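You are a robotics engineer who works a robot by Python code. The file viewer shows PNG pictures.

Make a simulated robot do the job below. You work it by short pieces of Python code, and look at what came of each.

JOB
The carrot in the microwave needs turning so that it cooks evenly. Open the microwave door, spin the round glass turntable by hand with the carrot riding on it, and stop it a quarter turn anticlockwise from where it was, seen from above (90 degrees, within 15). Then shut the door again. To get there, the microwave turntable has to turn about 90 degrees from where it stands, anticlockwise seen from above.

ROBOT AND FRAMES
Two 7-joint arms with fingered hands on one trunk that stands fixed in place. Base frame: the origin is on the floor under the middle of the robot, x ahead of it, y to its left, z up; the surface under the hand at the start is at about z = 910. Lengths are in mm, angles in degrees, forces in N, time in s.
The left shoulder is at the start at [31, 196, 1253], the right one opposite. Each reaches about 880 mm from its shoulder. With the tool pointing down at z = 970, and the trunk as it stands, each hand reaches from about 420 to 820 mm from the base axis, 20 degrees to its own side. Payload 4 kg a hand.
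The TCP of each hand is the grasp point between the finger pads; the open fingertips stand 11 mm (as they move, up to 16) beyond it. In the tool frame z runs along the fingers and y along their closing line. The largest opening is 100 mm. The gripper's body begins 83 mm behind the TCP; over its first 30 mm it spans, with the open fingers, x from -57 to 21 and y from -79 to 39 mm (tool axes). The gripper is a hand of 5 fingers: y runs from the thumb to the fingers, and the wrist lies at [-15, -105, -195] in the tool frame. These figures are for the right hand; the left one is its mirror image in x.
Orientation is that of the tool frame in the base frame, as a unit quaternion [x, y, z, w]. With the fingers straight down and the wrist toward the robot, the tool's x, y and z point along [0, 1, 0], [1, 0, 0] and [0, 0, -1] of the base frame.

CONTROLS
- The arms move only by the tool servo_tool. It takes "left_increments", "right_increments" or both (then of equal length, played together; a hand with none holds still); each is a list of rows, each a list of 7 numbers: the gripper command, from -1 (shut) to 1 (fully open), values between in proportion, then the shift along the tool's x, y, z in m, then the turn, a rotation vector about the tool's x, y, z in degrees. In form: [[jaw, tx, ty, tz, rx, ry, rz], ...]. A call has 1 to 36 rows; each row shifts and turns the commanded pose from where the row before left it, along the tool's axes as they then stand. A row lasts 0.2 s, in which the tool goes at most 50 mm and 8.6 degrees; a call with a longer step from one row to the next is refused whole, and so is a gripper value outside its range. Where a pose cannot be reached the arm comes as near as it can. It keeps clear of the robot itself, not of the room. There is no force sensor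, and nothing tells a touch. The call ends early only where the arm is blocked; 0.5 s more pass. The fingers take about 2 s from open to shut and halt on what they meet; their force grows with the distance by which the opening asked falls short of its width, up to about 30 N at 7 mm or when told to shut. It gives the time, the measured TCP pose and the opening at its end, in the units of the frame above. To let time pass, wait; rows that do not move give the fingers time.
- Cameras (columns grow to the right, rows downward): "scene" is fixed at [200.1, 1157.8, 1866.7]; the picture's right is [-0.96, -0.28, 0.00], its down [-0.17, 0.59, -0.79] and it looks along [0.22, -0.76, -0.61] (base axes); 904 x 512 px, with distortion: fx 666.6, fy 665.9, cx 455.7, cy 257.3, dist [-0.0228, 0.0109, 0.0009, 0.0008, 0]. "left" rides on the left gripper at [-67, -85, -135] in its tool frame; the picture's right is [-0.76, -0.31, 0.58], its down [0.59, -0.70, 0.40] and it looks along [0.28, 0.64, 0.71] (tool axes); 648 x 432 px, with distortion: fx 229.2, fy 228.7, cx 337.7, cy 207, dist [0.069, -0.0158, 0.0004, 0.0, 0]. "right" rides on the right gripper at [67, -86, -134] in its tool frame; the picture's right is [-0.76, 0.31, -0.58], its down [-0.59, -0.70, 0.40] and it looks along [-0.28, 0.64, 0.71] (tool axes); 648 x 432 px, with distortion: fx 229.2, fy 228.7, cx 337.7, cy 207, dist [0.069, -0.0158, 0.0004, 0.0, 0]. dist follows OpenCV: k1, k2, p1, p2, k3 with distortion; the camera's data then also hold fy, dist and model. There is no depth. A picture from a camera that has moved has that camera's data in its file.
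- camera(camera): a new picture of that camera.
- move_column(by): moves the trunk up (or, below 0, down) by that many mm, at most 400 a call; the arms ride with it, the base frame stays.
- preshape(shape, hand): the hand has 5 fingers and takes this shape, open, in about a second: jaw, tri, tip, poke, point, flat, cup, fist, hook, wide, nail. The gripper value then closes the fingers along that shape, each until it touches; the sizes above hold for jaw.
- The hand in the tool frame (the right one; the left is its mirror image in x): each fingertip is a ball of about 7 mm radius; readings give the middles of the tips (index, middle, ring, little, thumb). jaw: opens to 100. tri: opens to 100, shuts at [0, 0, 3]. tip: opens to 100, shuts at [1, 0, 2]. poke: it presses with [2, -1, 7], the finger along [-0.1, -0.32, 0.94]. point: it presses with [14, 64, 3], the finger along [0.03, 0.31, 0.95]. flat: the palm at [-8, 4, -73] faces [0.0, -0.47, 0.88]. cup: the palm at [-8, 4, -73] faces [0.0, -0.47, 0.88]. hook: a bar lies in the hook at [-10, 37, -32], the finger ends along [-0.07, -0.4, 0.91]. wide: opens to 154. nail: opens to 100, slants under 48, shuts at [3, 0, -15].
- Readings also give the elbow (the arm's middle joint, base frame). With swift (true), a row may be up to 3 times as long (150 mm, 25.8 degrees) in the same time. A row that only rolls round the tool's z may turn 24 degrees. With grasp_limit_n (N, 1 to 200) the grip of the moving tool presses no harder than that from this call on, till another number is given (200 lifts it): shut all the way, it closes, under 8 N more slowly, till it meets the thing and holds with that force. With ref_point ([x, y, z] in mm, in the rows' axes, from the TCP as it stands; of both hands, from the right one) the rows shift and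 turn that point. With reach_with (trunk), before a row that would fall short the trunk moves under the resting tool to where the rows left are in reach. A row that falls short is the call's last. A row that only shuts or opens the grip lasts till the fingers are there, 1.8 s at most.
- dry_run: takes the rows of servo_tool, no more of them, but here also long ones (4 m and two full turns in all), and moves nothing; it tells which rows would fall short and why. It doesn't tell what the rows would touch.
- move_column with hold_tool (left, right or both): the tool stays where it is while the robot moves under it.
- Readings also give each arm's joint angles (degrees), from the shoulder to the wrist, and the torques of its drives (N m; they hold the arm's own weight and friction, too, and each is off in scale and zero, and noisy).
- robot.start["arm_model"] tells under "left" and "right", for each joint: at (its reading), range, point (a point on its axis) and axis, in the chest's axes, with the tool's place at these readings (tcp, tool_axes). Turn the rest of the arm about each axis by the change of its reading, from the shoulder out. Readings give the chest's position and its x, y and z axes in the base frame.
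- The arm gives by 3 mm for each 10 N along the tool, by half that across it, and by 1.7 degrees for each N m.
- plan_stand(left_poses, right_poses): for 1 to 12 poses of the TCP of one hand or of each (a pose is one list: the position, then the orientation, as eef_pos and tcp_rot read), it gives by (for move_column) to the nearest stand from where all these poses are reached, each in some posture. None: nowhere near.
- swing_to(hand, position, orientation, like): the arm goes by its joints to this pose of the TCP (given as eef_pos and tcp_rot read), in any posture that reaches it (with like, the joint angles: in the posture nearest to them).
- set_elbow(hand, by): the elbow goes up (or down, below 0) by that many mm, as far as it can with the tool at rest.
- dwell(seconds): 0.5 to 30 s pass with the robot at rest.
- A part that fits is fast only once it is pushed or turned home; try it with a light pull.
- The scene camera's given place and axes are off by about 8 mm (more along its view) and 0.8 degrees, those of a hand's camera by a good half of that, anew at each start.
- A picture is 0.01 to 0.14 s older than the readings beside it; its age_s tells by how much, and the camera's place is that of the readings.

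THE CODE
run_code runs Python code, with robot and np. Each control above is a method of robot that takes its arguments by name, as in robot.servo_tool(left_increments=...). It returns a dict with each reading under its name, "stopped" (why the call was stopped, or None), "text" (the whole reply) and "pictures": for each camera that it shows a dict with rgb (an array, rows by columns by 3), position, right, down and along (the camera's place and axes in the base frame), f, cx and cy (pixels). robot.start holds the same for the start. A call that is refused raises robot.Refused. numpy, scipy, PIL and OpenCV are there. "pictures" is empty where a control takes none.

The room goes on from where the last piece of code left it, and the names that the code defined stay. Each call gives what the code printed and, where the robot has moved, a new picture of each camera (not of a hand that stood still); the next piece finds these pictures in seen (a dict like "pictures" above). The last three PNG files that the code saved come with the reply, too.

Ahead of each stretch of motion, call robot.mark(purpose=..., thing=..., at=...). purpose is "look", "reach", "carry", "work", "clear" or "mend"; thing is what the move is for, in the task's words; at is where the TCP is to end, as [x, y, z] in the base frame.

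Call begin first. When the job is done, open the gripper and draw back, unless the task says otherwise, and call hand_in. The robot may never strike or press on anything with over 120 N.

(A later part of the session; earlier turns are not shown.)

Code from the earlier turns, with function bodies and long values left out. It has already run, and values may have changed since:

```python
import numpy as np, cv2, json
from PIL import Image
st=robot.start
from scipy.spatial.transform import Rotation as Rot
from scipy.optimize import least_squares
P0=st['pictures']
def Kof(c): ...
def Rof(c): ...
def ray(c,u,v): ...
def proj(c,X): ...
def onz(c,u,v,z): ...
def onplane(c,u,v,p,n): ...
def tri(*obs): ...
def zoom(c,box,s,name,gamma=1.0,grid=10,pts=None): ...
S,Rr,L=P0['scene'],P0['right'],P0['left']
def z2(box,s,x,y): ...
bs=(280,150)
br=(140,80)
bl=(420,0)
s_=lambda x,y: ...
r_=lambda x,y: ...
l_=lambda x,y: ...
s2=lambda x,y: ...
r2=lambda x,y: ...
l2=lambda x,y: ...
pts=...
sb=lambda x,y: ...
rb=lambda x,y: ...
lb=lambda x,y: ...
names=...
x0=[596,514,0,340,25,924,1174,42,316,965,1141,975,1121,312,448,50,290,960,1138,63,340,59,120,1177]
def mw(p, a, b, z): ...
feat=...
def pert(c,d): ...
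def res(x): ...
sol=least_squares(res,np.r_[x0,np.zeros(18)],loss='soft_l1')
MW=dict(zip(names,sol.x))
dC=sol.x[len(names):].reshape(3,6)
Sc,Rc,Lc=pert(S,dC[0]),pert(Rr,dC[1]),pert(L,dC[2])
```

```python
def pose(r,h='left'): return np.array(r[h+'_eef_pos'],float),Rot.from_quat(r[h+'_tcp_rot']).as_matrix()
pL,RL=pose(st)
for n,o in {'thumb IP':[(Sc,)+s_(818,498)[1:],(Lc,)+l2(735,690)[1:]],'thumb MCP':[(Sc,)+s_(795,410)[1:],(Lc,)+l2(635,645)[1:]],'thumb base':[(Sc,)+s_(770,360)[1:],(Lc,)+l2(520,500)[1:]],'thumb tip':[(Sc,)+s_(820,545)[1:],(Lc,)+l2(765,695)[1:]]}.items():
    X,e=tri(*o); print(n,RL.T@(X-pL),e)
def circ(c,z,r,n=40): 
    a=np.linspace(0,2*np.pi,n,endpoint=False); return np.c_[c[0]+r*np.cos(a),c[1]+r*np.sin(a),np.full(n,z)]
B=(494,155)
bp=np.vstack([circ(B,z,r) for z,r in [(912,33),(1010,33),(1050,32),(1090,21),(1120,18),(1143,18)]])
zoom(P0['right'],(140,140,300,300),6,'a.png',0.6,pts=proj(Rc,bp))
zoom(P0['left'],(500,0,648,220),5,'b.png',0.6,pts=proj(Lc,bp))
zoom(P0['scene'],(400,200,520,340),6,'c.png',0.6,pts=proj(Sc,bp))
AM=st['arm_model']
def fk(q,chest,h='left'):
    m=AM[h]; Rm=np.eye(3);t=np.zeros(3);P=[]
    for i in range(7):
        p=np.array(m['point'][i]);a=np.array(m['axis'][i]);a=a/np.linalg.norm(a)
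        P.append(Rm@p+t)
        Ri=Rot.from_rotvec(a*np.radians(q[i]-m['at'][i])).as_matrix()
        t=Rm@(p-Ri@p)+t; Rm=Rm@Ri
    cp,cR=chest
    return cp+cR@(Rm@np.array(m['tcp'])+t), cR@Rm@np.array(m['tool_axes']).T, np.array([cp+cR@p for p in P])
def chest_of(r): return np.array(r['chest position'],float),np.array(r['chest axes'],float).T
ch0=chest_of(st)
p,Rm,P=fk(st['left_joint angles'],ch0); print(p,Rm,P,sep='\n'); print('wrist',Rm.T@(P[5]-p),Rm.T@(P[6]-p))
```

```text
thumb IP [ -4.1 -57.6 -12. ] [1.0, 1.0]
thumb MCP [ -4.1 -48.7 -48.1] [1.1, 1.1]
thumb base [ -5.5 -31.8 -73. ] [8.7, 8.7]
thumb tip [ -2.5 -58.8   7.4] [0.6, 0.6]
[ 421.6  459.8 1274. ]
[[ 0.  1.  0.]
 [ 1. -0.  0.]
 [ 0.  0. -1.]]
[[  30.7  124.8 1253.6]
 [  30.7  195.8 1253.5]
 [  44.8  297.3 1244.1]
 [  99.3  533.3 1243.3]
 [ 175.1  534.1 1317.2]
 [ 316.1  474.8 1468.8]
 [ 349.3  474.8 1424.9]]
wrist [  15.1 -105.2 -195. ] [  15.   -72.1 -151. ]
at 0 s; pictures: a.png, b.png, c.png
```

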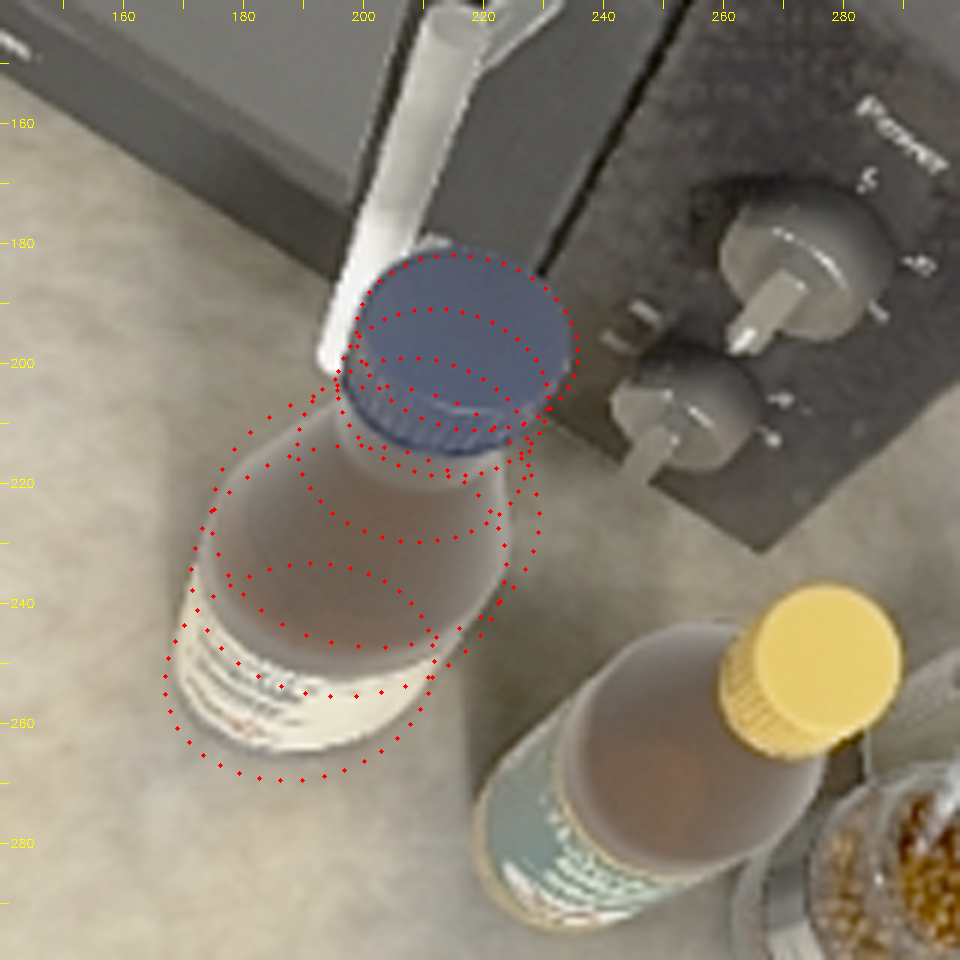

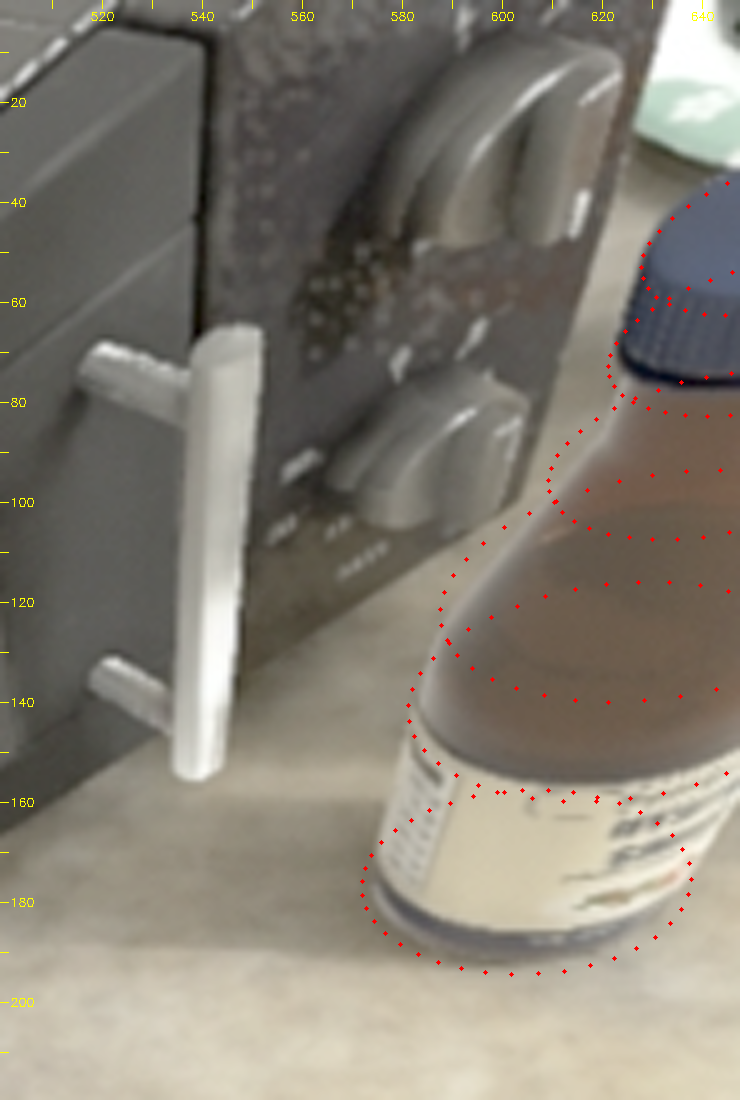

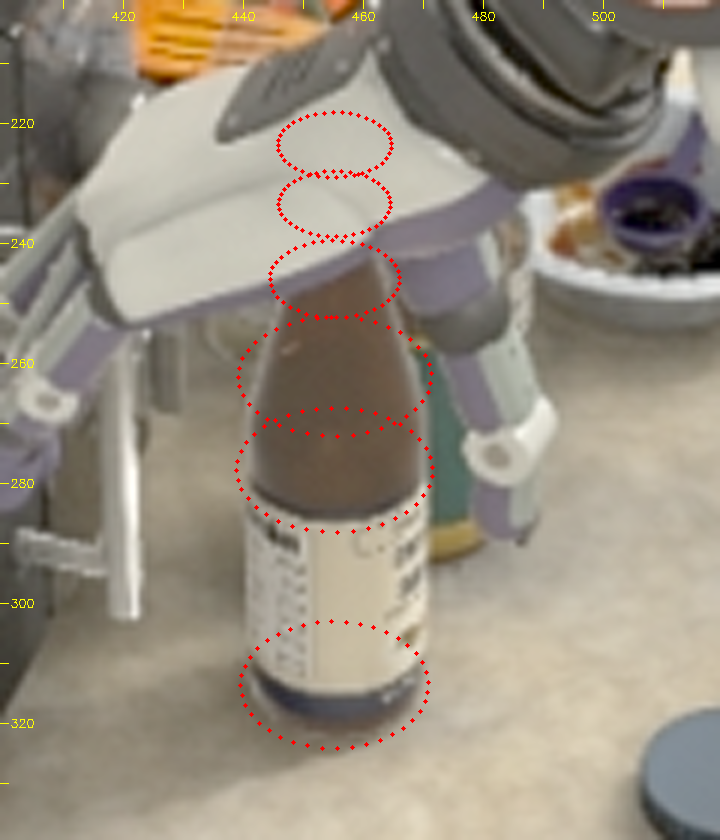

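```python
def Rz(a): return Rot.from_euler('z',a,degrees=True).as_matrix()
def Rshake(al): 
    return Rz(al)@np.array([[0,0,-1.],[0,1,0],[1,0,0]]).T
def rows_from(p0,R0,path):
    rows=[];p,Rm=np.array(p0,float),R0
    for g,p1,R1 in path:
        rows.append([float(g)]+list(Rm.T@(np.array(p1)-p)/1000)+list(np.degrees(Rot.from_matrix(Rm.T@R1).as_rotvec())))
        p,Rm=np.array(p1,float),R1
    return [[float(x) for x in r] for r in rows]
def slerp(R0,R1,s): return R0@Rot.from_rotvec(s*Rot.from_matrix(R0.T@R1).as_rotvec()).as_matrix()
def ease(n,k=0.6):
    t=np.arange(1,n+1)/n; return (1-k)*t+k*(3*t**2-2*t**3)
def bez(P,s):
    P=[np.array(p,float) for p in P]
    while len(P)>1: P=[(1-s)*a+s*b for a,b in zip(P[:-1],P[1:])]
    return P[0]
def maxstep(rows): 
    a=np.array(rows); return round(np.linalg.norm(a[:,1:4],axis=1).max()*1000,1),round(np.linalg.norm(a[:,4:],axis=1).max(),1)
rng=np.array(AM['left']['range'])
def ik(p,Rm,q0,chest,w=0.05):
    def f(q):
        a,b,_=fk(q,chest); return np.r_[a-p,np.degrees(Rot.from_matrix(b.T@Rm).as_rotvec())*3,w*(q-q0)]
    s=least_squares(f,np.clip(q0,rng[:,0]+.1,rng[:,1]-.1),bounds=(rng[:,0],rng[:,1])); return s.x,np.linalg.norm(s.fun[:6])
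def follow(path,q,chest,every=1):
    q=np.array(q,float)
    for i,(g,p,Rm) in enumerate(path):
        q,e=ik(p,Rm,q,chest); P=fk(q,chest)[2]
        if i%every==0 or i==len(path)-1: print(i,np.round(p),np.round(q),'e',round(e,1),'elb',np.round(P[3]),'wr',np.round(P[5]))
    return q
BAR=np.array([555.2,199.7,1088.]); HINGE=np.array([621.,512.,1088.])
Rg=Rshake(-45); zg=Rg[:,2]
pre=BAR-55*zg; G=-0.24
n=16
path1=[(1+(G-1)*min(1,s*1.3),bez([pL,[430,400,1190],pre-70*zg,pre],s),slerp(RL,Rg,s)) for s in ease(n,0.5)]
rows1=rows_from(pL,RL,path1); print(maxstep(rows1))
q=follow(path1,st['left_joint angles'],ch0,2)
pull=[(-1,HINGE+Rz(-t)@(BAR-HINGE)+10*Rshake(-45-t*0.1)[:,2],Rshake(-45-t*0.1)) for t in np.arange(0,91,10)]
q=follow(pull,q,ch0)
print(robot.dry_run(left_increments=rows_from(pL,RL,path1+pull))['text'])
```

```text
(np.float64(27.2), np.float64(7.7))
0 [ 422.  454. 1263.] [ 52.  88. -13. 106.  89. -89.  19.] e 0.1 elb [  66.  538. 1263.] wr [ 313.  477. 1455.]
2 [ 426.  433. 1237.] [ 53. 100. -28. 111.  99. -67.  26.] e 0.0 elb [  11.  536. 1304.] wr [ 303.  477. 1416.]
4 [ 434.  402. 1203.] [ 55. 106. -42. 118. 102. -47.  36.] e 0.0 elb [ -17.  531. 1318.] wr [ 292.  468. 1360.]
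6 [ 446.  365. 1167.] [ 53. 108. -52. 125.  93. -26.  53.] e 0.1 elb [ -23.  530. 1320.] wr [ 284.  449. 1293.]
8 [ 462.  326. 1133.] [ 68. 103. -76. 130.  51. -16.  99.] e 0.3 elb [  -9.  537. 1279.] wr [ 281.  419. 1223.]
10 [ 479.  291. 1108.] [  92.   97. -109.  132.  -10.  -21.  161.] e 0.3 elb [  20.  540. 1244.] wr [ 283.  381. 1160.]
12 [ 496.  263. 1094.] [ 128.   93. -147.  133.  -14.  -29.  172.] e 24.7 elb [  46.  539. 1233.] wr [ 288.  352. 1147.]
14 [ 511.  244. 1088.] [ -4.  64. -15. 129. -28. -32. 172.] e 0.4 elb [  43.  500. 1093.] wr [ 300.  313. 1082.]
15 [ 516.  239. 1088.] [ -3.  59. -15. 128. -30. -32. 172.] e 0.0 elb [  44.  486. 1068.] wr [ 304.  302. 1073.]
0 [ 562.  193. 1088.] [ 13.  51. -28. 122. -25. -36. 162.] e 0.0 elb [ 102.  452. 1034.] wr [ 350.  256. 1073.]
1 [ 509.  209. 1088.] [ -1.  56. -19. 131. -29. -35. 167.] e 0.0 elb [  50.  475. 1052.] wr [ 298.  276. 1073.]
2 [ 459.  234. 1088.] [-21.  57.  -2. 136. -33. -29. 171.] e 0.0 elb [ -14.  484. 1070.] wr [ 249.  305. 1073.]
3 [ 415.  267. 1088.] [-40.  51.  17. 139. -33. -17. 172.] e 0.0 elb [ -85.  470. 1080.] wr [ 206.  341. 1073.]
4 [ 376.  308. 1088.] [-51.  44.  31. 138. -32.  -3. 172.] e 0.0 elb [-143.  444. 1090.] wr [ 169.  386. 1073.]
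5 [ 346.  354. 1088.] [-56.  38.  42. 133. -28.  11. 172.] e 0.0 elb [-177.  423. 1099.] wr [ 140.  436. 1073.]
6 [ 324.  405. 1088.] [-58.  36.  49. 126. -25.  23. 172.] e 0.0 elb [-188.  417. 1106.] wr [ 119.  490. 1073.]
7 [ 311.  459. 1088.] [-58.  38.  54. 116. -21.  33. 172.] e 0.0 elb [-183.  426. 1111.] wr [ 108.  548. 1073.]
8 [ 308.  515. 1088.] [-57.  42.  56. 104. -19.  42. 172.] e 0.0 elb [-164.  444. 1115.] wr [ 107.  607. 1073.]
9 [ 315.  570. 1088.] [-53.  48.  56.  90. -17.  51. 172.] e 0.0 elb [-131.  469. 1120.] wr [ 115.  666. 1073.]
left hand would fall short: row 12, 13, 14, 15, 16, 17, 18, 19, 20, 21 (row 12: joint 7 at its end (1 is at the shoulder); short by 6.0 mm and 2.0 degrees; another posture of the arm reaches the last pose; with reach_with the robot looks for a place from which the rows are in reach)
left fingertips at the last pose, as now bent (base frame): [[360.0, 601.0, 1095.0], [364.0, 599.0, 1078.0], [362.0, 603.0, 1061.0], [346.0, 617.0, 1046.0], [270.0, 532.0, 1089.0]]
at 0 s; pictures: scene
```

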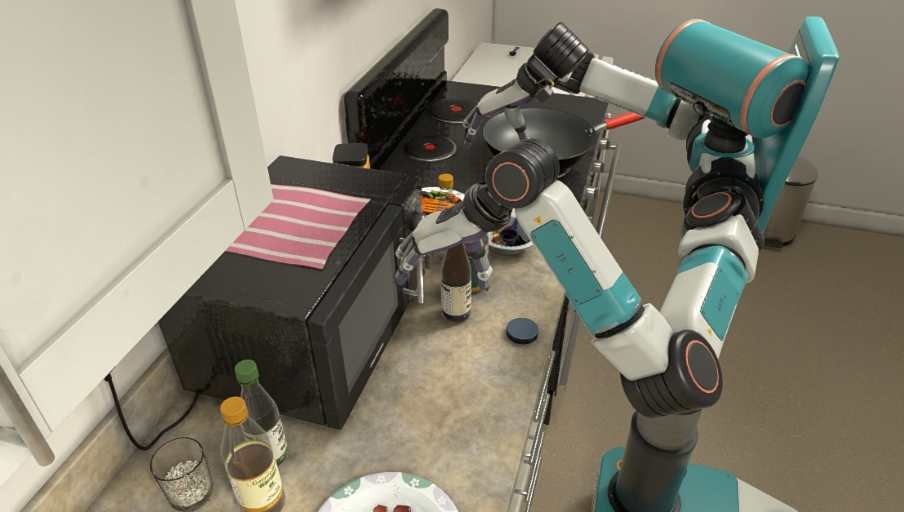

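```python
def swivel(P):
    s,e,w=P[1],P[3],P[5]; u=(w-s)/np.linalg.norm(w-s)
    d=np.array([0,0,-1.]); d-=u*(d@u); d/=np.linalg.norm(d); o=np.cross(u,d)
    v=e-s; return np.degrees(np.arctan2(v@o,v@d))
def ik_sw(p,Rm,sw,q0,chest):
    def f(q):
        a,b,P=fk(q,chest); return np.r_[a-p,np.degrees(Rot.from_matrix(b.T@Rm).as_rotvec())*3,swivel(P)-sw]
    s=least_squares(f,np.array(q0,float),method='lm'); q=(s.x+180)%360-180
    return q,np.linalg.norm(s.fun)
print(swivel(fk(st['left_joint angles'],ch0)[2]))
def Rtilt(al,t): return Rz(al)@Rot.from_euler('y',-t,degrees=True).as_matrix()@np.array([[0,1,0],[1,0,0],[0,0,-1.]]).T
cases={'grasp':pull[0],'30':pull[3],'60':pull[6],'90':pull[9],'round':(0,np.array([235,480,1088.]),Rshake(-45)),
 'plateL':(0,np.array([675,425,975.]),Rtilt(10,35)),'plateR':(0,np.array([675,265,975.]),Rtilt(-10,35))}
for k,(g,p,Rm) in cases.items():
    print(k)
    for sw in (10,25,40,55,70,90):
        q,e=ik_sw(p,Rm,sw,[10,40,-20,120,150,30,0],ch0); P=fk(q,ch0)[2]
        print('  ',sw,np.round(q),round(e,1),'elb',np.round(P[3]))
```

```text
53.27722807834897
grasp
   10 [   4.    9.    5.  122. -156.   36. -101.] 0.0 elb [ 73. 252. 916.]
   25 [   4.   22.   -3.  122. -169.   32.  -77.] 0.0 elb [ 71. 321. 935.]
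   40 [  6.  34. -11. 122. 174.  31. -51.] 0.0 elb [ 78. 384. 969.]
   55 [ 10.  46. -23. 122. 160.  34. -26.] 0.0 elb [  94.  436. 1015.]
   70 [ 21.  57. -39. 122. 150.  40.  -6.] 0.0 elb [ 118.  474. 1070.]
   90 [ 51.  66. -77. 122. 143.  50.  16.] 0.0 elb [ 160.  499. 1152.]
30
   10 [ -13.   -1.   34.  139. -116.   50. -132.] 0.0 elb [-36. 207. 916.]
   25 [ -20.   11.   28.  139. -119.   38. -122.] 0.0 elb [-72. 273. 934.]
   40 [ -27.   23.   24.  139. -127.   25. -107.] 0.0 elb [-94. 340. 967.]
   55 [ -32.   35.   20.  139. -153.   16.  -76.] 0.0 elb [-100.  403. 1011.]
   70 [-38.  48.  17. 139. 157.  15. -20.] 0.0 elb [ -90.  458. 1065.]
   90 [-48.  65.  17. 139. 124.  28.  21.] 0.0 elb [ -53.  512. 1145.]
60
   10 [ -6.   3.  68. 126.  92. -79.  36.] 0.0 elb [ -5. 244. 914.]
   25 [-18.   9.  62. 126.  99. -65.  35.] 0.0 elb [-68. 275. 933.]
   40 [-29.  15.  56. 126. 107. -51.  31.] 0.0 elb [-121.  311.  967.]
   55 [-40.  23.  52. 126. 118. -39.  24.] 0.0 elb [-161.  352. 1013.]
   70 [-51.  31.  50. 126. 137. -28.   9.] 0.0 elb [-183.  393. 1069.]
   90 [ 113.  138. -131.  126.    4.   21.  146.] 0.0 elb [-186.  444. 1151.]
90
   10 [  -0.   28.   75.   90.  -80.   89. -154.] 0.0 elb [ 27. 380. 963.]
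   25 [ -11.   31.   69.   90.  -70.   78. -157.] 0.0 elb [-24. 395. 978.]
   40 [ -23.   35.   64.   90.  -58.   68. -162.] 0.0 elb [ -68.  414. 1006.]
   55 [ 146.  140. -120.   90.  -44.   60. -170.] 0.0 elb [-102.  435. 1044.]
   70 [ 134.  135. -123.   90.  -28.   53.  180.] 0.0 elb [-124.  456. 1090.]
   90 [ 117.  127. -125.   90.   -3.   49.  161.] 0.0 elb [-132.  484. 1157.]
round
   10 [  -6.    7.   87.  118.  -80.   89. -146.] 0.0 elb [-17. 267. 920.]
   25 [ -19.    8.   80.  118.  -73.   76. -149.] 0.0 elb [-84. 275. 939.]
   40 [ -31.   11.   73.  118.  -64.   64. -154.] 0.0 elb [-143.  291.  972.]
   55 [ -43.   15.   68.  118.  -52.   52. -163.] 0.0 elb [-191.  314. 1017.]
   70 [ -55.   21.   63.  118.  -37.   43. -175.] 0.0 elb [-223.  342. 1072.]
   90 [-25. 106. -62. 120.  95. 107.  75.] 118.4 elb [  76.  533. 1310.]
plateL
   10 [  27.   18.   15.   86. -159.   43.  170.] 0.0 elb [192. 310. 971.]
   25 [  25.   28.    5.   86. -160.   39. -175.] 0.0 elb [175. 358. 986.]
   40 [  25.   38.   -7.   86. -163.   36. -158.] 0.0 elb [ 165.  402. 1013.]
   55 [  28.   47.  -20.   86. -167.   33. -140.] 0.0 elb [ 162.  440. 1049.]
   70 [  36.   56.  -38.   86. -173.   31. -121.] 0.0 elb [ 166.  469. 1093.]
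   90 [ 57.  64. -71.  86. 177.  31. -93.] 0.0 elb [ 182.  490. 1158.]
plateR
   10 [  25.   13.    6.   93. -148.   48.  160.] 0.0 elb [189. 276. 958.]
   25 [  25.   23.   -4.   93. -148.   42.  174.] 0.0 elb [181. 330. 974.]
   40 [  27.   34.  -16.   93. -150.   36. -171.] 0.0 elb [ 179.  379. 1003.]
   55 [  32.   43.  -30.   93. -156.   31. -153.] 0.0 elb [ 184.  420. 1041.]
   70 [  42.   51.  -48.   93. -165.   27. -130.] 0.0 elb [ 195.  450. 1088.]
   90 [ 63.  57. -80.  93. 177.  25. -96.] 0.0 elb [ 217.  469. 1158.]
at 0 s; pictures: none, as the robot has not moved
```

```python
pre=BAR-90*zg
qg,e=ik_sw(pre,Rg,32,[0,26,-6,125,5,-31,112],ch0); print(pre,qg,e)
q0=np.array(st['left_joint angles'])
tips=np.array(st['left_fingertips'])
for s in np.linspace(0,1,11):
    q=q0+(qg-q0)*s; p,Rm,P=fk(q,ch0); T=p+tips@Rm.T
    print(round(s,1),np.round(p),'maxx',round(T[:,0].max()),'thumb',np.round(T[4]),'elb',np.round(P[3]),'wr',np.round(P[5]))
```

```text
[ 491.6  263.3 1088. ] [-11.2  24.4  13.9 130.2  33.7 -28.4  87.1] 2.8754172752179196e-13
0.0 [ 422.  460. 1274.] maxx 479 thumb [ 364.  460. 1270.] elb [  99.  533. 1243.] wr [ 316.  475. 1469.]
0.1 [ 466.  424. 1243.] maxx 524 thumb [ 409.  421. 1235.] elb [ 121.  526. 1215.] wr [ 346.  452. 1428.]
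0.2 [ 501.  386. 1212.] maxx 558 thumb [ 445.  381. 1201.] elb [ 137.  516. 1182.] wr [ 368.  431. 1384.]
0.3 [ 527.  349. 1184.] maxx 583 thumb [ 471.  340. 1170.] elb [ 144.  502. 1145.] wr [ 380.  412. 1339.]
0.4 [ 543.  314. 1159.] maxx 598 thumb [ 489.  301. 1143.] elb [ 144.  487. 1108.] wr [ 385.  394. 1294.]
0.5 [ 551.  286. 1139.] maxx 605 thumb [ 498.  267. 1123.] elb [ 135.  468. 1070.] wr [ 382.  379. 1250.]
0.6 [ 551.  264. 1123.] maxx 604 thumb [ 501.  240. 1108.] elb [ 118.  448. 1035.] wr [ 373.  365. 1208.]
0.7 [ 546.  251. 1111.] maxx 596 thumb [ 497.  221. 1099.] elb [  94.  425. 1004.] wr [ 357.  353. 1168.]
0.8 [ 534.  247. 1101.] maxx 582 thumb [ 488.  212. 1093.] elb [ 63. 400. 978.] wr [ 336.  343. 1133.]
0.9 [ 516.  252. 1094.] maxx 562 thumb [ 474.  212. 1090.] elb [ 28. 373. 958.] wr [ 310.  334. 1101.]
1.0 [ 492.  263. 1088.] maxx 535 thumb [ 453.  220. 1088.] elb [-12. 344. 946.] wr [ 279.  327. 1073.]
at 0 s; pictures: none, as the robot has not moved
```

```python
for back,dz,sw in ((170,10,35),(200,20,35),(200,40,38)):
    pre=BAR-back*zg+[0,0,dz]
    qg,e=ik_sw(pre,Rg,sw,[0,26,-6,125,25,-31,92],ch0); print(pre,qg,e)
    for s in np.linspace(0,1,9):
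        q=q0+(qg-q0)*s; p,Rm,P=fk(q,ch0); T=p+tips@Rm.T
        print('  ',round(s,1),np.round(p),'maxx',round(T[:,0].max()),'thumb',np.round(T[4]),'elb',np.round(P[3]),'wr',np.round(P[5]))
```

```text
[ 435.   319.9 1098. ] [-20.2  21.4  30.6 133.4  61.2 -31.7  65.9] 3.1687412927134697e-13
   0.0 [ 422.  460. 1274.] maxx 479 thumb [ 364.  460. 1270.] elb [  99.  533. 1243.] wr [ 316.  475. 1469.]
   0.1 [ 468.  403. 1237.] maxx 527 thumb [ 411.  404. 1229.] elb [ 126.  523. 1204.] wr [ 349.  448. 1419.]
   0.2 [ 497.  349. 1203.] maxx 556 thumb [ 441.  349. 1190.] elb [ 139.  508. 1158.] wr [ 366.  426. 1365.]
   0.4 [ 511.  303. 1175.] maxx 570 thumb [ 456.  299. 1159.] elb [ 138.  489. 1108.] wr [ 371.  410. 1310.]
   0.5 [ 514.  272. 1153.] maxx 572 thumb [ 459.  262. 1137.] elb [ 121.  466. 1059.] wr [ 363.  398. 1255.]
   0.6 [ 508.  258. 1137.] maxx 564 thumb [ 455.  240. 1122.] elb [  90.  438. 1016.] wr [ 343.  391. 1203.]
   0.8 [ 494.  263. 1124.] maxx 547 thumb [ 444.  236. 1113.] elb [ 47. 407. 982.] wr [ 312.  387. 1156.]
   0.9 [ 470.  285. 1111.] maxx 519 thumb [ 425.  249. 1105.] elb [ -6. 373. 960.] wr [ 272.  385. 1115.]
   1.0 [ 435.  320. 1098.] maxx 478 thumb [ 397.  276. 1098.] elb [-64. 336. 953.] wr [ 223.  383. 1083.]
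[ 413.8  341.1 1108. ] [-21.8  19.9  37.5 134.2  70.  -35.6  60.2] 2.3781599945660197e-13
   0.0 [ 422.  460. 1274.] maxx 479 thumb [ 364.  460. 1270.] elb [  99.  533. 1243.] wr [ 316.  475. 1469.]
   0.1 [ 465.  400. 1239.] maxx 524 thumb [ 407.  403. 1231.] elb [ 126.  523. 1204.] wr [ 346.  448. 1421.]
   0.2 [ 490.  344. 1208.] maxx 550 thumb [ 433.  347. 1195.] elb [ 139.  508. 1156.] wr [ 362.  428. 1369.]
   0.4 [ 501.  300. 1183.] maxx 561 thumb [ 445.  299. 1167.] elb [ 137.  488. 1105.] wr [ 365.  415. 1315.]
   0.5 [ 501.  272. 1164.] maxx 559 thumb [ 446.  264. 1147.] elb [ 119.  464. 1056.] wr [ 355.  407. 1262.]
   0.6 [ 493.  263. 1150.] maxx 549 thumb [ 439.  247. 1134.] elb [  85.  436. 1012.] wr [ 332.  404. 1210.]
   0.8 [ 477.  274. 1136.] maxx 531 thumb [ 426.  248. 1125.] elb [ 40. 403. 979.] wr [ 299.  404. 1163.]
   0.9 [ 451.  302. 1122.] maxx 501 thumb [ 406.  266. 1116.] elb [-15. 368. 959.] wr [ 255.  405. 1123.]
   1.0 [ 414.  341. 1108.] maxx 457 thumb [ 375.  298. 1108.] elb [-75. 330. 954.] wr [ 202.  405. 1093.]
[ 413.8  341.1 1128. ] [-22.6  23.8  38.2 136.1  66.7 -34.9  67.6] 2.444398116147866e-13
   0.0 [ 422.  460. 1274.] maxx 479 thumb [ 364.  460. 1270.] elb [  99.  533. 1243.] wr [ 316.  475. 1469.]
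   0.1 [ 464.  403. 1241.] maxx 523 thumb [ 407.  404. 1232.] elb [ 124.  524. 1205.] wr [ 344.  448. 1422.]
   0.2 [ 489.  349. 1211.] maxx 549 thumb [ 433.  350. 1198.] elb [ 136.  510. 1160.] wr [ 359.  428. 1372.]
   0.4 [ 500.  306. 1187.] maxx 559 thumb [ 445.  303. 1172.] elb [ 133.  493. 1112.] wr [ 360.  415. 1320.]
   0.5 [ 501.  279. 1170.] maxx 558 thumb [ 446.  269. 1154.] elb [ 115.  471. 1064.] wr [ 349.  407. 1270.]
   0.6 [ 492.  270. 1157.] maxx 548 thumb [ 439.  252. 1143.] elb [  82.  446. 1022.] wr [ 327.  404. 1221.]
   0.8 [ 476.  280. 1147.] maxx 529 thumb [ 426.  252. 1136.] elb [ 38. 417. 990.] wr [ 294.  404. 1177.]
   0.9 [ 451.  305. 1137.] maxx 500 thumb [ 405.  269. 1131.] elb [-16. 386. 970.] wr [ 252.  404. 1141.]
   1.0 [ 414.  341. 1128.] maxx 457 thumb [ 375.  298. 1128.] elb [-75. 351. 965.] wr [ 202.  405. 1113.]
at 0 s; pictures: none, as the robot has not moved
```

```python
pre=BAR-55*zg
ctrl=[pL,[430,400,1190],pre-70*zg,pre]
sA=0.6
pathA=[(1+(G-1)*min(1,s/sA),bez(ctrl,s),slerp(RL,Rg,s)) for s in sA*ease(10,0.4)]
rowsA=rows_from(pL,RL,pathA); print(maxstep(rowsA))
d=robot.dry_run(left_increments=rowsA); print(d['text'])
for sw in (30,40,60,90): 
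    q,e=ik_sw(pathA[-1][1],pathA[-1][2],sw,[0,30,0,125,50,-40,60],ch0); print(sw,q,fk(q,ch0)[2][3])
def show(r,h='left'):
    print('stopped',r['stopped'],'t',r['time_s'],'pos',r[h+'_eef_pos'],'w',r[h+'_width'],'\n q',r[h+'_joint angles'],'elb',r[h+'_elbow'],'\n tau',r[h+'_joint torques'],'\n tips',r[h+'_fingertips'],'chest',r['chest position'])
CUR=[pL,RL]
def go(path,**k):
    rows=rows_from(CUR[0],CUR[1],path); r=robot.servo_tool(left_increments=rows,**k)
    CUR[0],CUR[1]=np.array(path[-1][1],float),path[-1][2]
    p,Rm=pose(r); show(r); print(' err',p-CUR[0],np.round(np.degrees(Rot.from_matrix(Rm@CUR[1].T).as_rotvec()),2).tolist()); return r
if 'fall short' not in d['text'] or 'no row' in d['text'].lower():
    robot.mark(purpose='reach',thing='microwave door handle',at=[562,193,1088])
    r=go(pathA)
```

```text
(np.float64(25.5), np.float64(7.0))
every row is in reach
left fingertips at the last pose, as now bent (base frame): [[514.0, 342.0, 1144.0], [515.0, 350.0, 1128.0], [511.0, 363.0, 1117.0], [495.0, 383.0, 1116.0], [415.0, 292.0, 1119.0]]
30 [  2.5  35.8  31.3 130.2  61.3 -71.8  51.5] [ 58.8 409.6 984.9]
40 [ -3.3  43.4  30.1 130.2  63.1 -63.5  56.2] [  34.6  442.6 1013.2]
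60 [-17.4  58.5  31.5 130.2  64.4 -46.7  66.3] [  -0.3  496.6 1088.5]
90 [-72.4  77.3  68.8 130.2  53.8 -22.1  91.7] [ -12.4  536.8 1230.2]
stopped None t 2.6 pos [464.6, 320.5, 1131.3] w 37.0 
 q [65.0, 102.4, -73.0, 130.5, 40.8, -15.9, 110.2] elb [-5.7, 539.2, 1276.4] 
 tau [5.78, 5.28, 11.68, 0.34, -0.19, 0.75, 0.07] 
 tips [[-6.5, 24.8, 3.9], [11.1, 25.8, 4.2], [27.1, 27.5, 0.9], [42.5, 27.6, -11.7], [-0.6, -27.4, 2.6]] chest [12.1, -0.6, 1248.6]
 err [ 0.6 -0.2  2.2] [0.14, -0.08, -0.01]
at 3 s; pictures: scene, left
```

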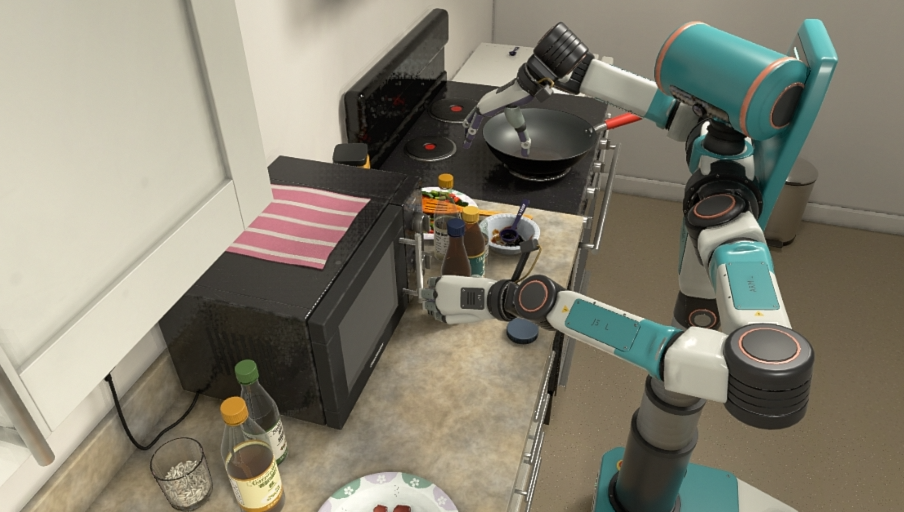

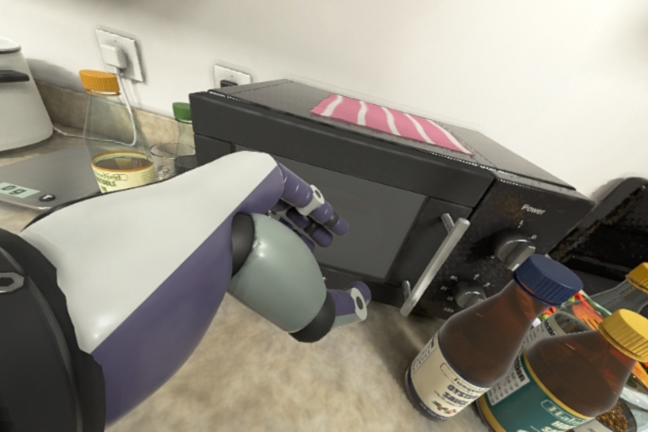

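```python
P1=dict(seen)
r=robot.set_elbow(hand='left',by=-290); show(r)
pathB=[(G,bez(ctrl,s),slerp(RL,Rg,s)) for s in sA+(1-sA)*ease(7,0.4)]
print(maxstep(rows_from(*CUR,pathB)))
print(robot.dry_run(left_increments=rows_from(*CUR,pathB+pull))['text'])
c=robot.camera(camera='left')['pictures']['left']; P1['left2']=c
cc=pert(c,dC[2])
mp=np.array([f(MW) for f,o in feat])
zoom(c,(380,150,600,340),5,'a.png',0.6,pts=proj(cc,mp))
```

```text
stopped None t 5.5 pos [465.0, 320.9, 1131.1] w 36.5 
 q [157.8, 116.7, -146.0, 130.5, 64.5, -42.8, 70.2] elb [-1.5, 510.7, 1112.0] 
 tau [5.71, -8.77, 10.93, 3.18, -0.12, 1.15, 0.08] 
 tips [[-6.7, 26.5, 3.7], [11.1, 25.8, 4.2], [27.1, 27.5, 0.9], [42.5, 27.6, -11.7], [0.2, -26.9, 3.3]] chest [12.5, -0.5, 1249.0]
(np.float64(19.1), np.float64(6.7))
left hand would fall short: row 4, 5, 6, 7, 8, 9, 10, 11, 12 (row 4: joint 3, 7 at its end (1 is at the shoulder); short by 12.0 mm and 4.0 degrees; another posture of the arm reaches the last pose; with reach_with the robot looks for a place from which the rows are in reach)
left fingertips at the last pose, as now bent (base frame): [[339.0, 581.0, 1094.0], [339.0, 581.0, 1077.0], [338.0, 584.0, 1061.0], [331.0, 595.0, 1045.0], [295.0, 551.0, 1088.0]]
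at 6 s; pictures: scene, a.png
```

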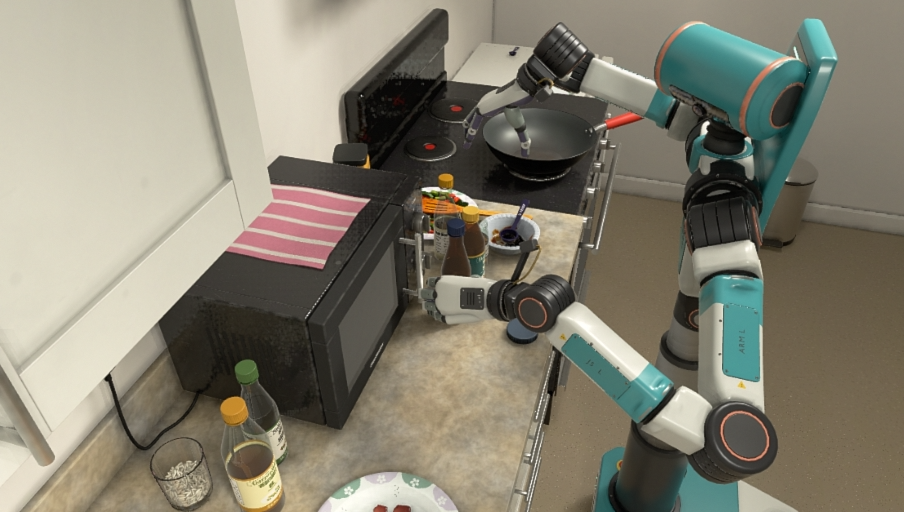

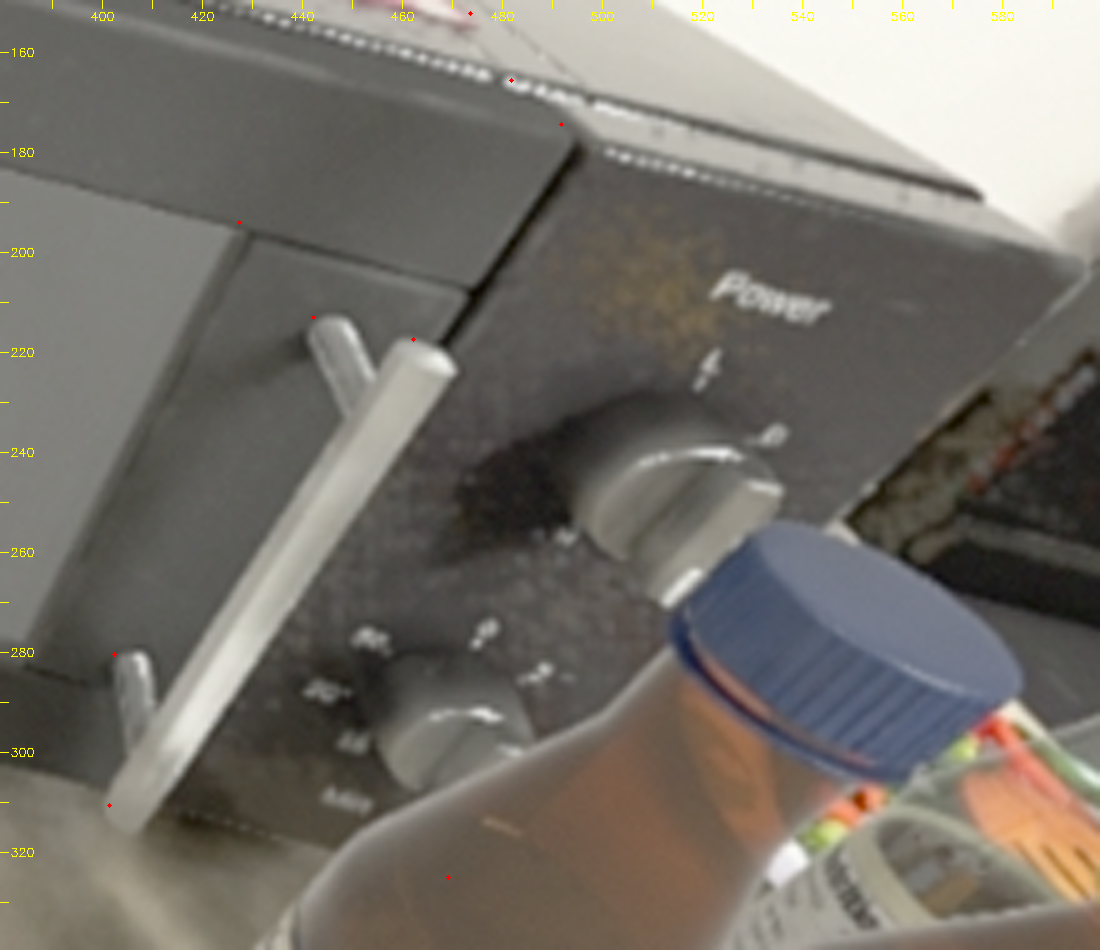

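```python
ch=chest_of(r); q0=np.array(r['left_joint angles']); tips=np.array(r['left_fingertips'])
def swingcheck(q0,qg,n=11):
    for s in np.linspace(0,1,n):
        q=q0+(qg-q0)*s; p,Rm,P=fk(q,ch); T=p+tips@Rm.T
        print('  ',round(s,1),np.round(p),'maxx',round(T[:,0].max()),'thumb',np.round(T[4]),'elb',np.round(P[3]),'wr',np.round(P[5]))
for pp,RR,sw in ((CUR[0],CUR[1],35),(BAR-130*zg,Rg,32),(BAR-170*zg+[0,0,20],Rg,35),(CUR[0],CUR[1],60)):
    qg,e=ik_sw(pp,RR,sw,[0,30,20,125,50,-40,70],ch); print(pp,qg,e); swingcheck(q0,qg)
```

```text
[ 464.   320.7 1129.1] [  0.1  40.1  31.  130.5  62.7 -68.2  54.5] 3.502880717359003e-13
   0.0 [ 465.  319. 1132.] maxx 491 thumb [ 443.  305. 1125.] elb [  -3.  510. 1112.] wr [ 282.  412. 1216.]
   0.1 [ 459.  356. 1152.] maxx 485 thumb [ 437.  342. 1143.] elb [ -11.  528. 1168.] wr [ 275.  422. 1257.]
   0.2 [ 465.  355. 1177.] maxx 491 thumb [ 442.  344. 1166.] elb [   5.  538. 1217.] wr [ 284.  407. 1296.]
   0.3 [ 478.  324. 1197.] maxx 504 thumb [ 455.  317. 1185.] elb [  40.  540. 1250.] wr [ 302.  375. 1322.]
   0.4 [ 491.  274. 1208.] maxx 517 thumb [ 467.  271. 1195.] elb [  84.  536. 1259.] wr [ 320.  336. 1336.]
   0.5 [ 497.  221. 1213.] maxx 527 thumb [ 474.  220. 1200.] elb [ 127.  527. 1243.] wr [ 333.  303. 1338.]
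   0.6 [ 498.  181. 1216.] maxx 529 thumb [ 474.  181. 1203.] elb [ 158.  513. 1205.] wr [ 341.  286. 1333.]
   0.7 [ 497.  167. 1217.] maxx 529 thumb [ 473.  166. 1203.] elb [ 169.  496. 1152.] wr [ 343.  289. 1320.]
   0.8 [ 497.  187. 1207.] maxx 527 thumb [ 473.  183. 1195.] elb [ 155.  477. 1092.] wr [ 339.  315. 1296.]
   0.9 [ 491.  240. 1179.] maxx 518 thumb [ 467.  231. 1169.] elb [ 114.  454. 1036.] wr [ 321.  359. 1259.]
   1.0 [ 464.  321. 1129.] maxx 490 thumb [ 442.  306. 1123.] elb [ 49. 428. 995.] wr [ 281.  414. 1213.]
[ 463.3  291.6 1088. ] [-15.7  21.8  23.  132.4  48.9 -30.6  74.2] 2.4377694404193715e-13
   0.0 [ 465.  319. 1132.] maxx 491 thumb [ 443.  305. 1125.] elb [  -3.  510. 1112.] wr [ 282.  412. 1216.]
   0.1 [ 464.  342. 1151.] maxx 490 thumb [ 442.  329. 1142.] elb [  -6.  530. 1177.] wr [ 281.  415. 1252.]
   0.2 [ 477.  317. 1171.] maxx 503 thumb [ 454.  308. 1159.] elb [  22.  539. 1229.] wr [ 298.  389. 1280.]
   0.3 [ 492.  255. 1179.] maxx 520 thumb [ 468.  250. 1166.] elb [  72.  538. 1255.] wr [ 323.  345. 1291.]
   0.4 [ 496.  174. 1179.] maxx 528 thumb [ 472.  174. 1166.] elb [ 128.  526. 1248.] wr [ 343.  294. 1286.]
   0.5 [ 487.   98. 1182.] maxx 525 thumb [ 464.  100. 1169.] elb [ 174.  507. 1209.] wr [ 354.  252. 1271.]
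   0.6 [ 476.   49. 1195.] maxx 517 thumb [ 453.   50. 1182.] elb [ 195.  481. 1146.] wr [ 357.  228. 1252.]
   0.7 [ 476.   43. 1209.] maxx 515 thumb [ 452.   41. 1197.] elb [ 184.  450. 1073.] wr [ 355.  229. 1225.]
   0.8 [ 488.   86. 1205.] maxx 523 thumb [ 464.   78. 1195.] elb [ 137.  415. 1005.] wr [ 345.  255. 1185.]
   0.9 [ 494.  174. 1164.] maxx 523 thumb [ 472.  159. 1159.] elb [ 60. 376. 957.] wr [ 315.  301. 1131.]
   1.0 [ 463.  292. 1088.] maxx 485 thumb [ 447.  270. 1088.] elb [-38. 334. 941.] wr [ 251.  355. 1073.]
[ 435.   319.9 1108. ] [-19.4  22.5  31.7 135.   59.3 -33.6  69.8] 4.831302925427138e-13
   0.0 [ 465.  319. 1132.] maxx 491 thumb [ 443.  305. 1125.] elb [  -3.  510. 1112.] wr [ 282.  412. 1216.]
   0.1 [ 462.  340. 1154.] maxx 488 thumb [ 440.  327. 1144.] elb [  -7.  530. 1177.] wr [ 279.  414. 1255.]
   0.2 [ 473.  312. 1175.] maxx 499 thumb [ 450.  304. 1164.] elb [  21.  539. 1230.] wr [ 295.  387. 1285.]
   0.3 [ 484.  248. 1184.] maxx 512 thumb [ 461.  244. 1172.] elb [  71.  538. 1256.] wr [ 318.  342. 1298.]
   0.4 [ 485.  168. 1187.] maxx 518 thumb [ 461.  167. 1174.] elb [ 126.  527. 1248.] wr [ 337.  293. 1295.]
   0.5 [ 473.   95. 1193.] maxx 512 thumb [ 449.   97. 1181.] elb [ 171.  508. 1208.] wr [ 346.  253. 1283.]
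   0.6 [ 461.   52. 1209.] maxx 502 thumb [ 437.   53. 1196.] elb [ 189.  484. 1144.] wr [ 348.  235. 1265.]
   0.7 [ 460.   55. 1225.] maxx 500 thumb [ 436.   52. 1213.] elb [ 174.  454. 1071.] wr [ 345.  244. 1238.]
   0.8 [ 471.  106. 1220.] maxx 506 thumb [ 447.   98. 1211.] elb [ 123.  421. 1004.] wr [ 331.  277. 1198.]
   0.9 [ 474.  200. 1179.] maxx 502 thumb [ 451.  185. 1174.] elb [ 42. 383. 960.] wr [ 295.  328. 1145.]
   1.0 [ 435.  320. 1108.] maxx 456 thumb [ 418.  299. 1108.] elb [-58. 341. 950.] wr [ 223.  383. 1093.]
[ 464.   320.7 1129.1] [-17.5  58.9  32.3 130.5  65.  -47.2  66.6] 3.321036430606183e-13
   0.0 [ 465.  319. 1132.] maxx 491 thumb [ 443.  305. 1125.] elb [  -3.  510. 1112.] wr [ 282.  412. 1216.]
   0.1 [ 455.  358. 1143.] maxx 481 thumb [ 434.  344. 1135.] elb [ -21.  525. 1161.] wr [ 270.  427. 1245.]
   0.2 [ 456.  365. 1160.] maxx 482 thumb [ 434.  353. 1151.] elb [ -16.  534. 1208.] wr [ 274.  422. 1274.]
   0.3 [ 466.  345. 1174.] maxx 493 thumb [ 444.  335. 1163.] elb [   7.  539. 1241.] wr [ 289.  401. 1295.]
   0.4 [ 479.  307. 1180.] maxx 505 thumb [ 455.  299. 1169.] elb [  40.  540. 1256.] wr [ 307.  373. 1304.]
   0.5 [ 487.  262. 1179.] maxx 514 thumb [ 463.  257. 1168.] elb [  74.  537. 1250.] wr [ 323.  347. 1303.]
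   0.6 [ 491.  225. 1176.] maxx 519 thumb [ 466.  221. 1166.] elb [  98.  533. 1224.] wr [ 333.  329. 1293.]
   0.7 [ 491.  208. 1172.] maxx 520 thumb [ 466.  203. 1162.] elb [ 106.  526. 1186.] wr [ 336.  327. 1278.]
   0.8 [ 489.  217. 1165.] maxx 517 thumb [ 465.  210. 1156.] elb [  92.  518. 1144.] wr [ 331.  341. 1259.]
   0.9 [ 483.  256. 1151.] maxx 509 thumb [ 459.  245. 1143.] elb [  56.  509. 1108.] wr [ 314.  372. 1235.]
   1.0 [ 464.  321. 1129.] maxx 490 thumb [ 442.  306. 1123.] elb [   1.  498. 1086.] wr [ 281.  414. 1213.]
at 6 s; pictures: none, as the robot has not moved
```

```python
HS=[((-6,26,3),8),((11,26,4),8),((27,27,1),8),((42,28,-12),8),((0,-27,3),8),((-3,-30,-14),12),((-4,-33,-48),16),((-5,-30,-75),24),
    ((-6,38,-20),11),((11,38,-20),11),((27,38,-22),11),((43,36,-32),11),((-6,28,-58),14),((15,28,-58),14),((43,22,-62),14),
    ((0,-10,-90),25),((35,-10,-90),25),((15,-45,-120),38),((15,-72,-151),45),((15,-105,-195),58),((-67,-85,-135),25)]
HSp=np.array([h[0] for h in HS],float);HSr=np.array([h[1] for h in HS],float)
def dbottle(X,c=(495,156)):
    z=X[:,2]; rr=np.interp(z,[900,1020,1050,1090,1143],[32,32,29,19,19]); d=np.hypot(X[:,0]-c[0],X[:,1]-c[1])-rr
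    return np.where(z>1143,np.hypot(np.maximum(d,0),z-1143),d)
def dbox(X,lo,hi): return np.linalg.norm(np.maximum(0,np.maximum(np.array(lo)-X,X-np.array(hi))),axis=1)
def clear(p,Rm):
    X=p+HSp@Rm.T; return (dbottle(X)-HSr).min(),(dbox(X,[595,64,915],[910,513,1180])-HSr).min()
def swingeval(qs,n=21):
    out=[];ps=[]
    for a,b in zip(qs[:-1],qs[1:]):
        for s in np.linspace(0,1,n):
            p,Rm,P=fk(a+(b-a)*s,ch); out.append(clear(p,Rm)); ps.append(p)
    ps=np.array(ps); return np.min(out,0),np.linalg.norm(np.diff(ps,axis=0),axis=1).sum(),ps.min(0),ps.max(0)
qg,e=ik_sw(CUR[0],CUR[1],35,[0,30,20,125,50,-40,70],ch); print('single',swingeval([q0,qg]))
tgt=(BAR-130*zg+[0,0,10],slerp(RL,Rg,0.9))
qg,e=ik_sw(tgt[0],tgt[1],33,[0,30,20,125,50,-40,70],ch); print(tgt[0],qg)
def cost(qm):
    c=0
    for a,b,w0,w1 in ((q0,qm,0,.3),(qm,qg,.3,1)):
        for s in np.linspace(0,1,9):
            p,Rm,P=fk(a+(b-a)*s,ch); w=w0+(w1-w0)*s
            c=np.r_[c,p-(CUR[0]*(1-w)+tgt[0]*w),np.degrees(Rot.from_matrix(slerp(CUR[1],tgt[1],w).T@Rm).as_rotvec())*1.5]
    return c
s=least_squares(cost,[30,85,-25,130,45,-25,95]); qm=s.x; print(qm,fk(qm,ch)[0]); print(swingeval([q0,qm,qg])); swingcheck(q0,qm,6); swingcheck(qm,qg,6)
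```

```text
single (array([46.1, 61.8]), np.float64(451.3020922887291), array([ 459. ,  167.3, 1129.1]), array([ 498.2,  359.7, 1217. ]))
[ 463.3  291.6 1098. ] [-12.9  25.4  25.8 133.7  52.1 -40.5  69. ]
[-23.   76.2  25.  138.8  36.8 -54.3 119. ] [ 470.5  300.3 1112.5]
(array([67.5, 75.8]), np.float64(283.73470155808445), array([ 445.6,  260.6, 1098. ]), array([ 482.9,  383.8, 1154.3]))
   0.0 [ 465.  319. 1132.] maxx 491 thumb [ 443.  305. 1125.] elb [  -3.  510. 1112.] wr [ 282.  412. 1216.]
   0.2 [ 446.  383. 1141.] maxx 471 thumb [ 425.  366. 1133.] elb [ -35.  530. 1198.] wr [ 260.  425. 1256.]
   0.4 [ 460.  359. 1154.] maxx 486 thumb [ 440.  344. 1146.] elb [  -0.  538. 1259.] wr [ 280.  389. 1280.]
   0.6 [ 479.  295. 1146.] maxx 505 thumb [ 457.  281. 1138.] elb [  52.  539. 1260.] wr [ 301.  342. 1271.]
   0.8 [ 482.  261. 1130.] maxx 508 thumb [ 461.  244. 1125.] elb [  69.  536. 1216.] wr [ 302.  322. 1244.]
   1.0 [ 471.  300. 1112.] maxx 494 thumb [ 453.  279. 1111.] elb [  27.  532. 1174.] wr [ 280.  343. 1218.]
   0.0 [ 471.  300. 1112.] maxx 494 thumb [ 453.  279. 1111.] elb [  27.  532. 1174.] wr [ 280.  343. 1218.]
   0.2 [ 467.  303. 1107.] maxx 490 thumb [ 449.  283. 1106.] elb [   7.  514. 1120.] wr [ 273.  359. 1201.]
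   0.4 [ 464.  303. 1103.] maxx 488 thumb [ 446.  283. 1102.] elb [  -8.  487. 1069.] wr [ 267.  370. 1180.]
   0.6 [ 462.  301. 1100.] maxx 486 thumb [ 444.  281. 1099.] elb [ -17.  450. 1022.] wr [ 261.  376. 1157.]
   0.8 [ 462.  297. 1098.] maxx 486 thumb [ 444.  277. 1097.] elb [-21. 406. 981.] wr [ 257.  375. 1132.]
   1.0 [ 463.  292. 1098.] maxx 486 thumb [ 445.  272. 1096.] elb [-20. 355. 948.] wr [ 255.  369. 1106.]
at 6 s; pictures: none, as the robot has not moved
```

```python
def swing(p,Rm,like):
    r=robot.swing_to(hand='left',position=[float(x) for x in p],orientation=[float(x) for x in Rot.from_matrix(Rm).as_quat()],like=[float(x) for x in like])
    CUR[0],CUR[1]=np.array(p,float),Rm; show(r); return r
robot.mark(purpose='mend',thing='arm posture on the way to the microwave door handle',at=[463,292,1098])
pm,Rmid,_=fk(qm,ch)
r=swing(pm,Rmid,qm)
q1=np.array(r['left_joint angles']); ev=swingeval([q1,qg]); print(ev)
if r['stopped'] is None and ev[0].min()>45 and abs(q1-qm).max()<25:
    robot.mark(purpose='reach',thing='microwave door handle',at=[562,193,1088])
    r=swing(tgt[0],tgt[1],qg)
```

```text
stopped None t 12.3 pos [470.1, 300.4, 1112.4] w 36.5 
 q [154.7, 101.5, -148.1, 139.6, 41.2, -55.9, 119.4] elb [31.5, 535.6, 1166.0] 
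 tau [5.62, -7.64, 10.69, 0.32, -0.59, 0.6, 0.0] 
 tips [[-6.7, 26.5, 3.7], [11.1, 25.8, 4.2], [27.1, 27.5, 0.9], [42.5, 27.6, -11.7], [0.2, -26.9, 3.3]] chest [13.8, 1.2, 1224.8]
(array([ 5.9, 63.9]), np.float64(594.2076118495985), array([ 462.7,   30.7, 1098. ]), array([ 490. ,  299.9, 1210.8]))
at 12 s; pictures: scene, left
```

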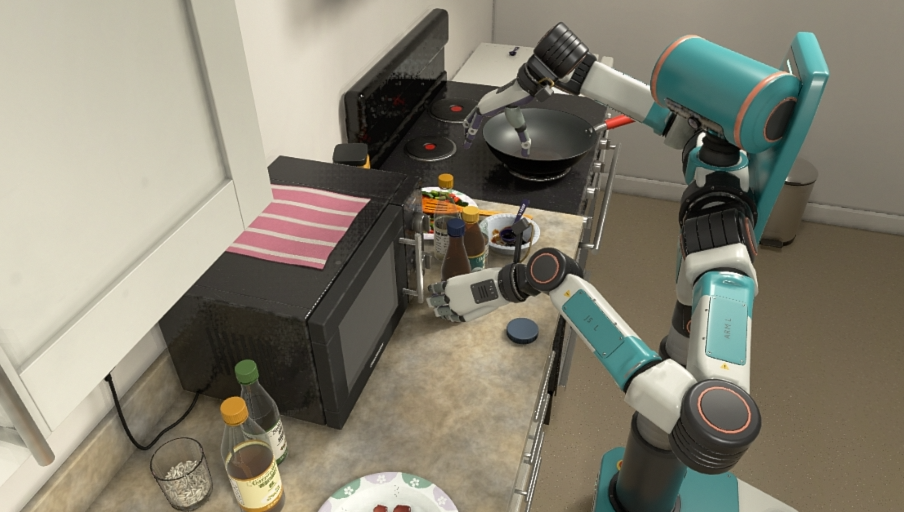

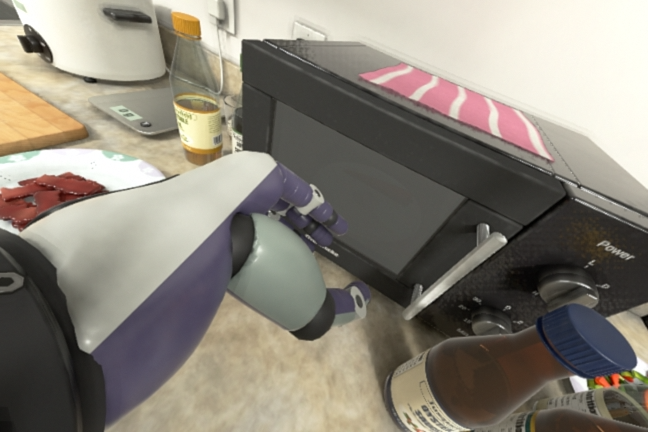

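```python
print(r['text']); P2=dict(seen)
ch=chest_of(r); q0=np.array(r['left_joint angles']); print(fk(q0,ch)[0])
print([m for m in dir(robot) if not m.startswith('_')])
for k in ('swing_to','set_elbow','dry_run','servo_tool'): print(k, getattr(robot,k).__doc__)
```

```text
time_s: 12.3
left_eef_pos: [470.1, 300.4, 1112.4]
left_tcp_rot: [0.333, 0.828, -0.178, 0.415]
left_width: 36.5
left_shape: jaw
left_fingertips: [[-6.7, 26.5, 3.7], [11.1, 25.8, 4.2], [27.1, 27.5, 0.9], [42.5, 27.6, -11.7], [0.2, -26.9, 3.3]]
left_joint angles: [154.7, 101.5, -148.1, 139.6, 41.2, -55.9, 119.4]
left_joint torques: [5.62, -7.64, 10.69, 0.32, -0.59, 0.6, 0.0]
left_elbow: [31.5, 535.6, 1166.0]
right_eef_pos: [448.6, 55.3, 1268.2]
right_tcp_rot: [0.708, 0.706, 0.0, 0.0]
right_width: 99.8
right_shape: jaw
right_fingertips: [[5.7, 55.2, 0.0], [-11.1, 57.1, 4.0], [-28.0, 57.4, 0.2], [-43.4, 53.0, -21.2], [-0.4, -57.2, 2.6]]
right_joint angles: [107.0, 12.6, -63.4, 103.7, 71.6, -114.7, 82.0]
right_joint torques: [16.75, 0.5, 8.6, -1.0, -0.52, 0.0, 0.08]
right_elbow: [361.1, -243.3, 1320.5]
trunk travel left (down, up): [-422.0, 324.0]
chest position: [13.8, 1.2, 1224.8]
chest axes: [[0.9989, 0.0005, -0.0475], [-0.0005, 1.0, 0.0], [0.0475, 0.0001, 0.9989]]
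[ 469.8  301.5 1113. ]
['Refused', 'start']
swing_to None
set_elbow None
dry_run None
servo_tool None
at 12 s; pictures: none, as the robot has not moved
```

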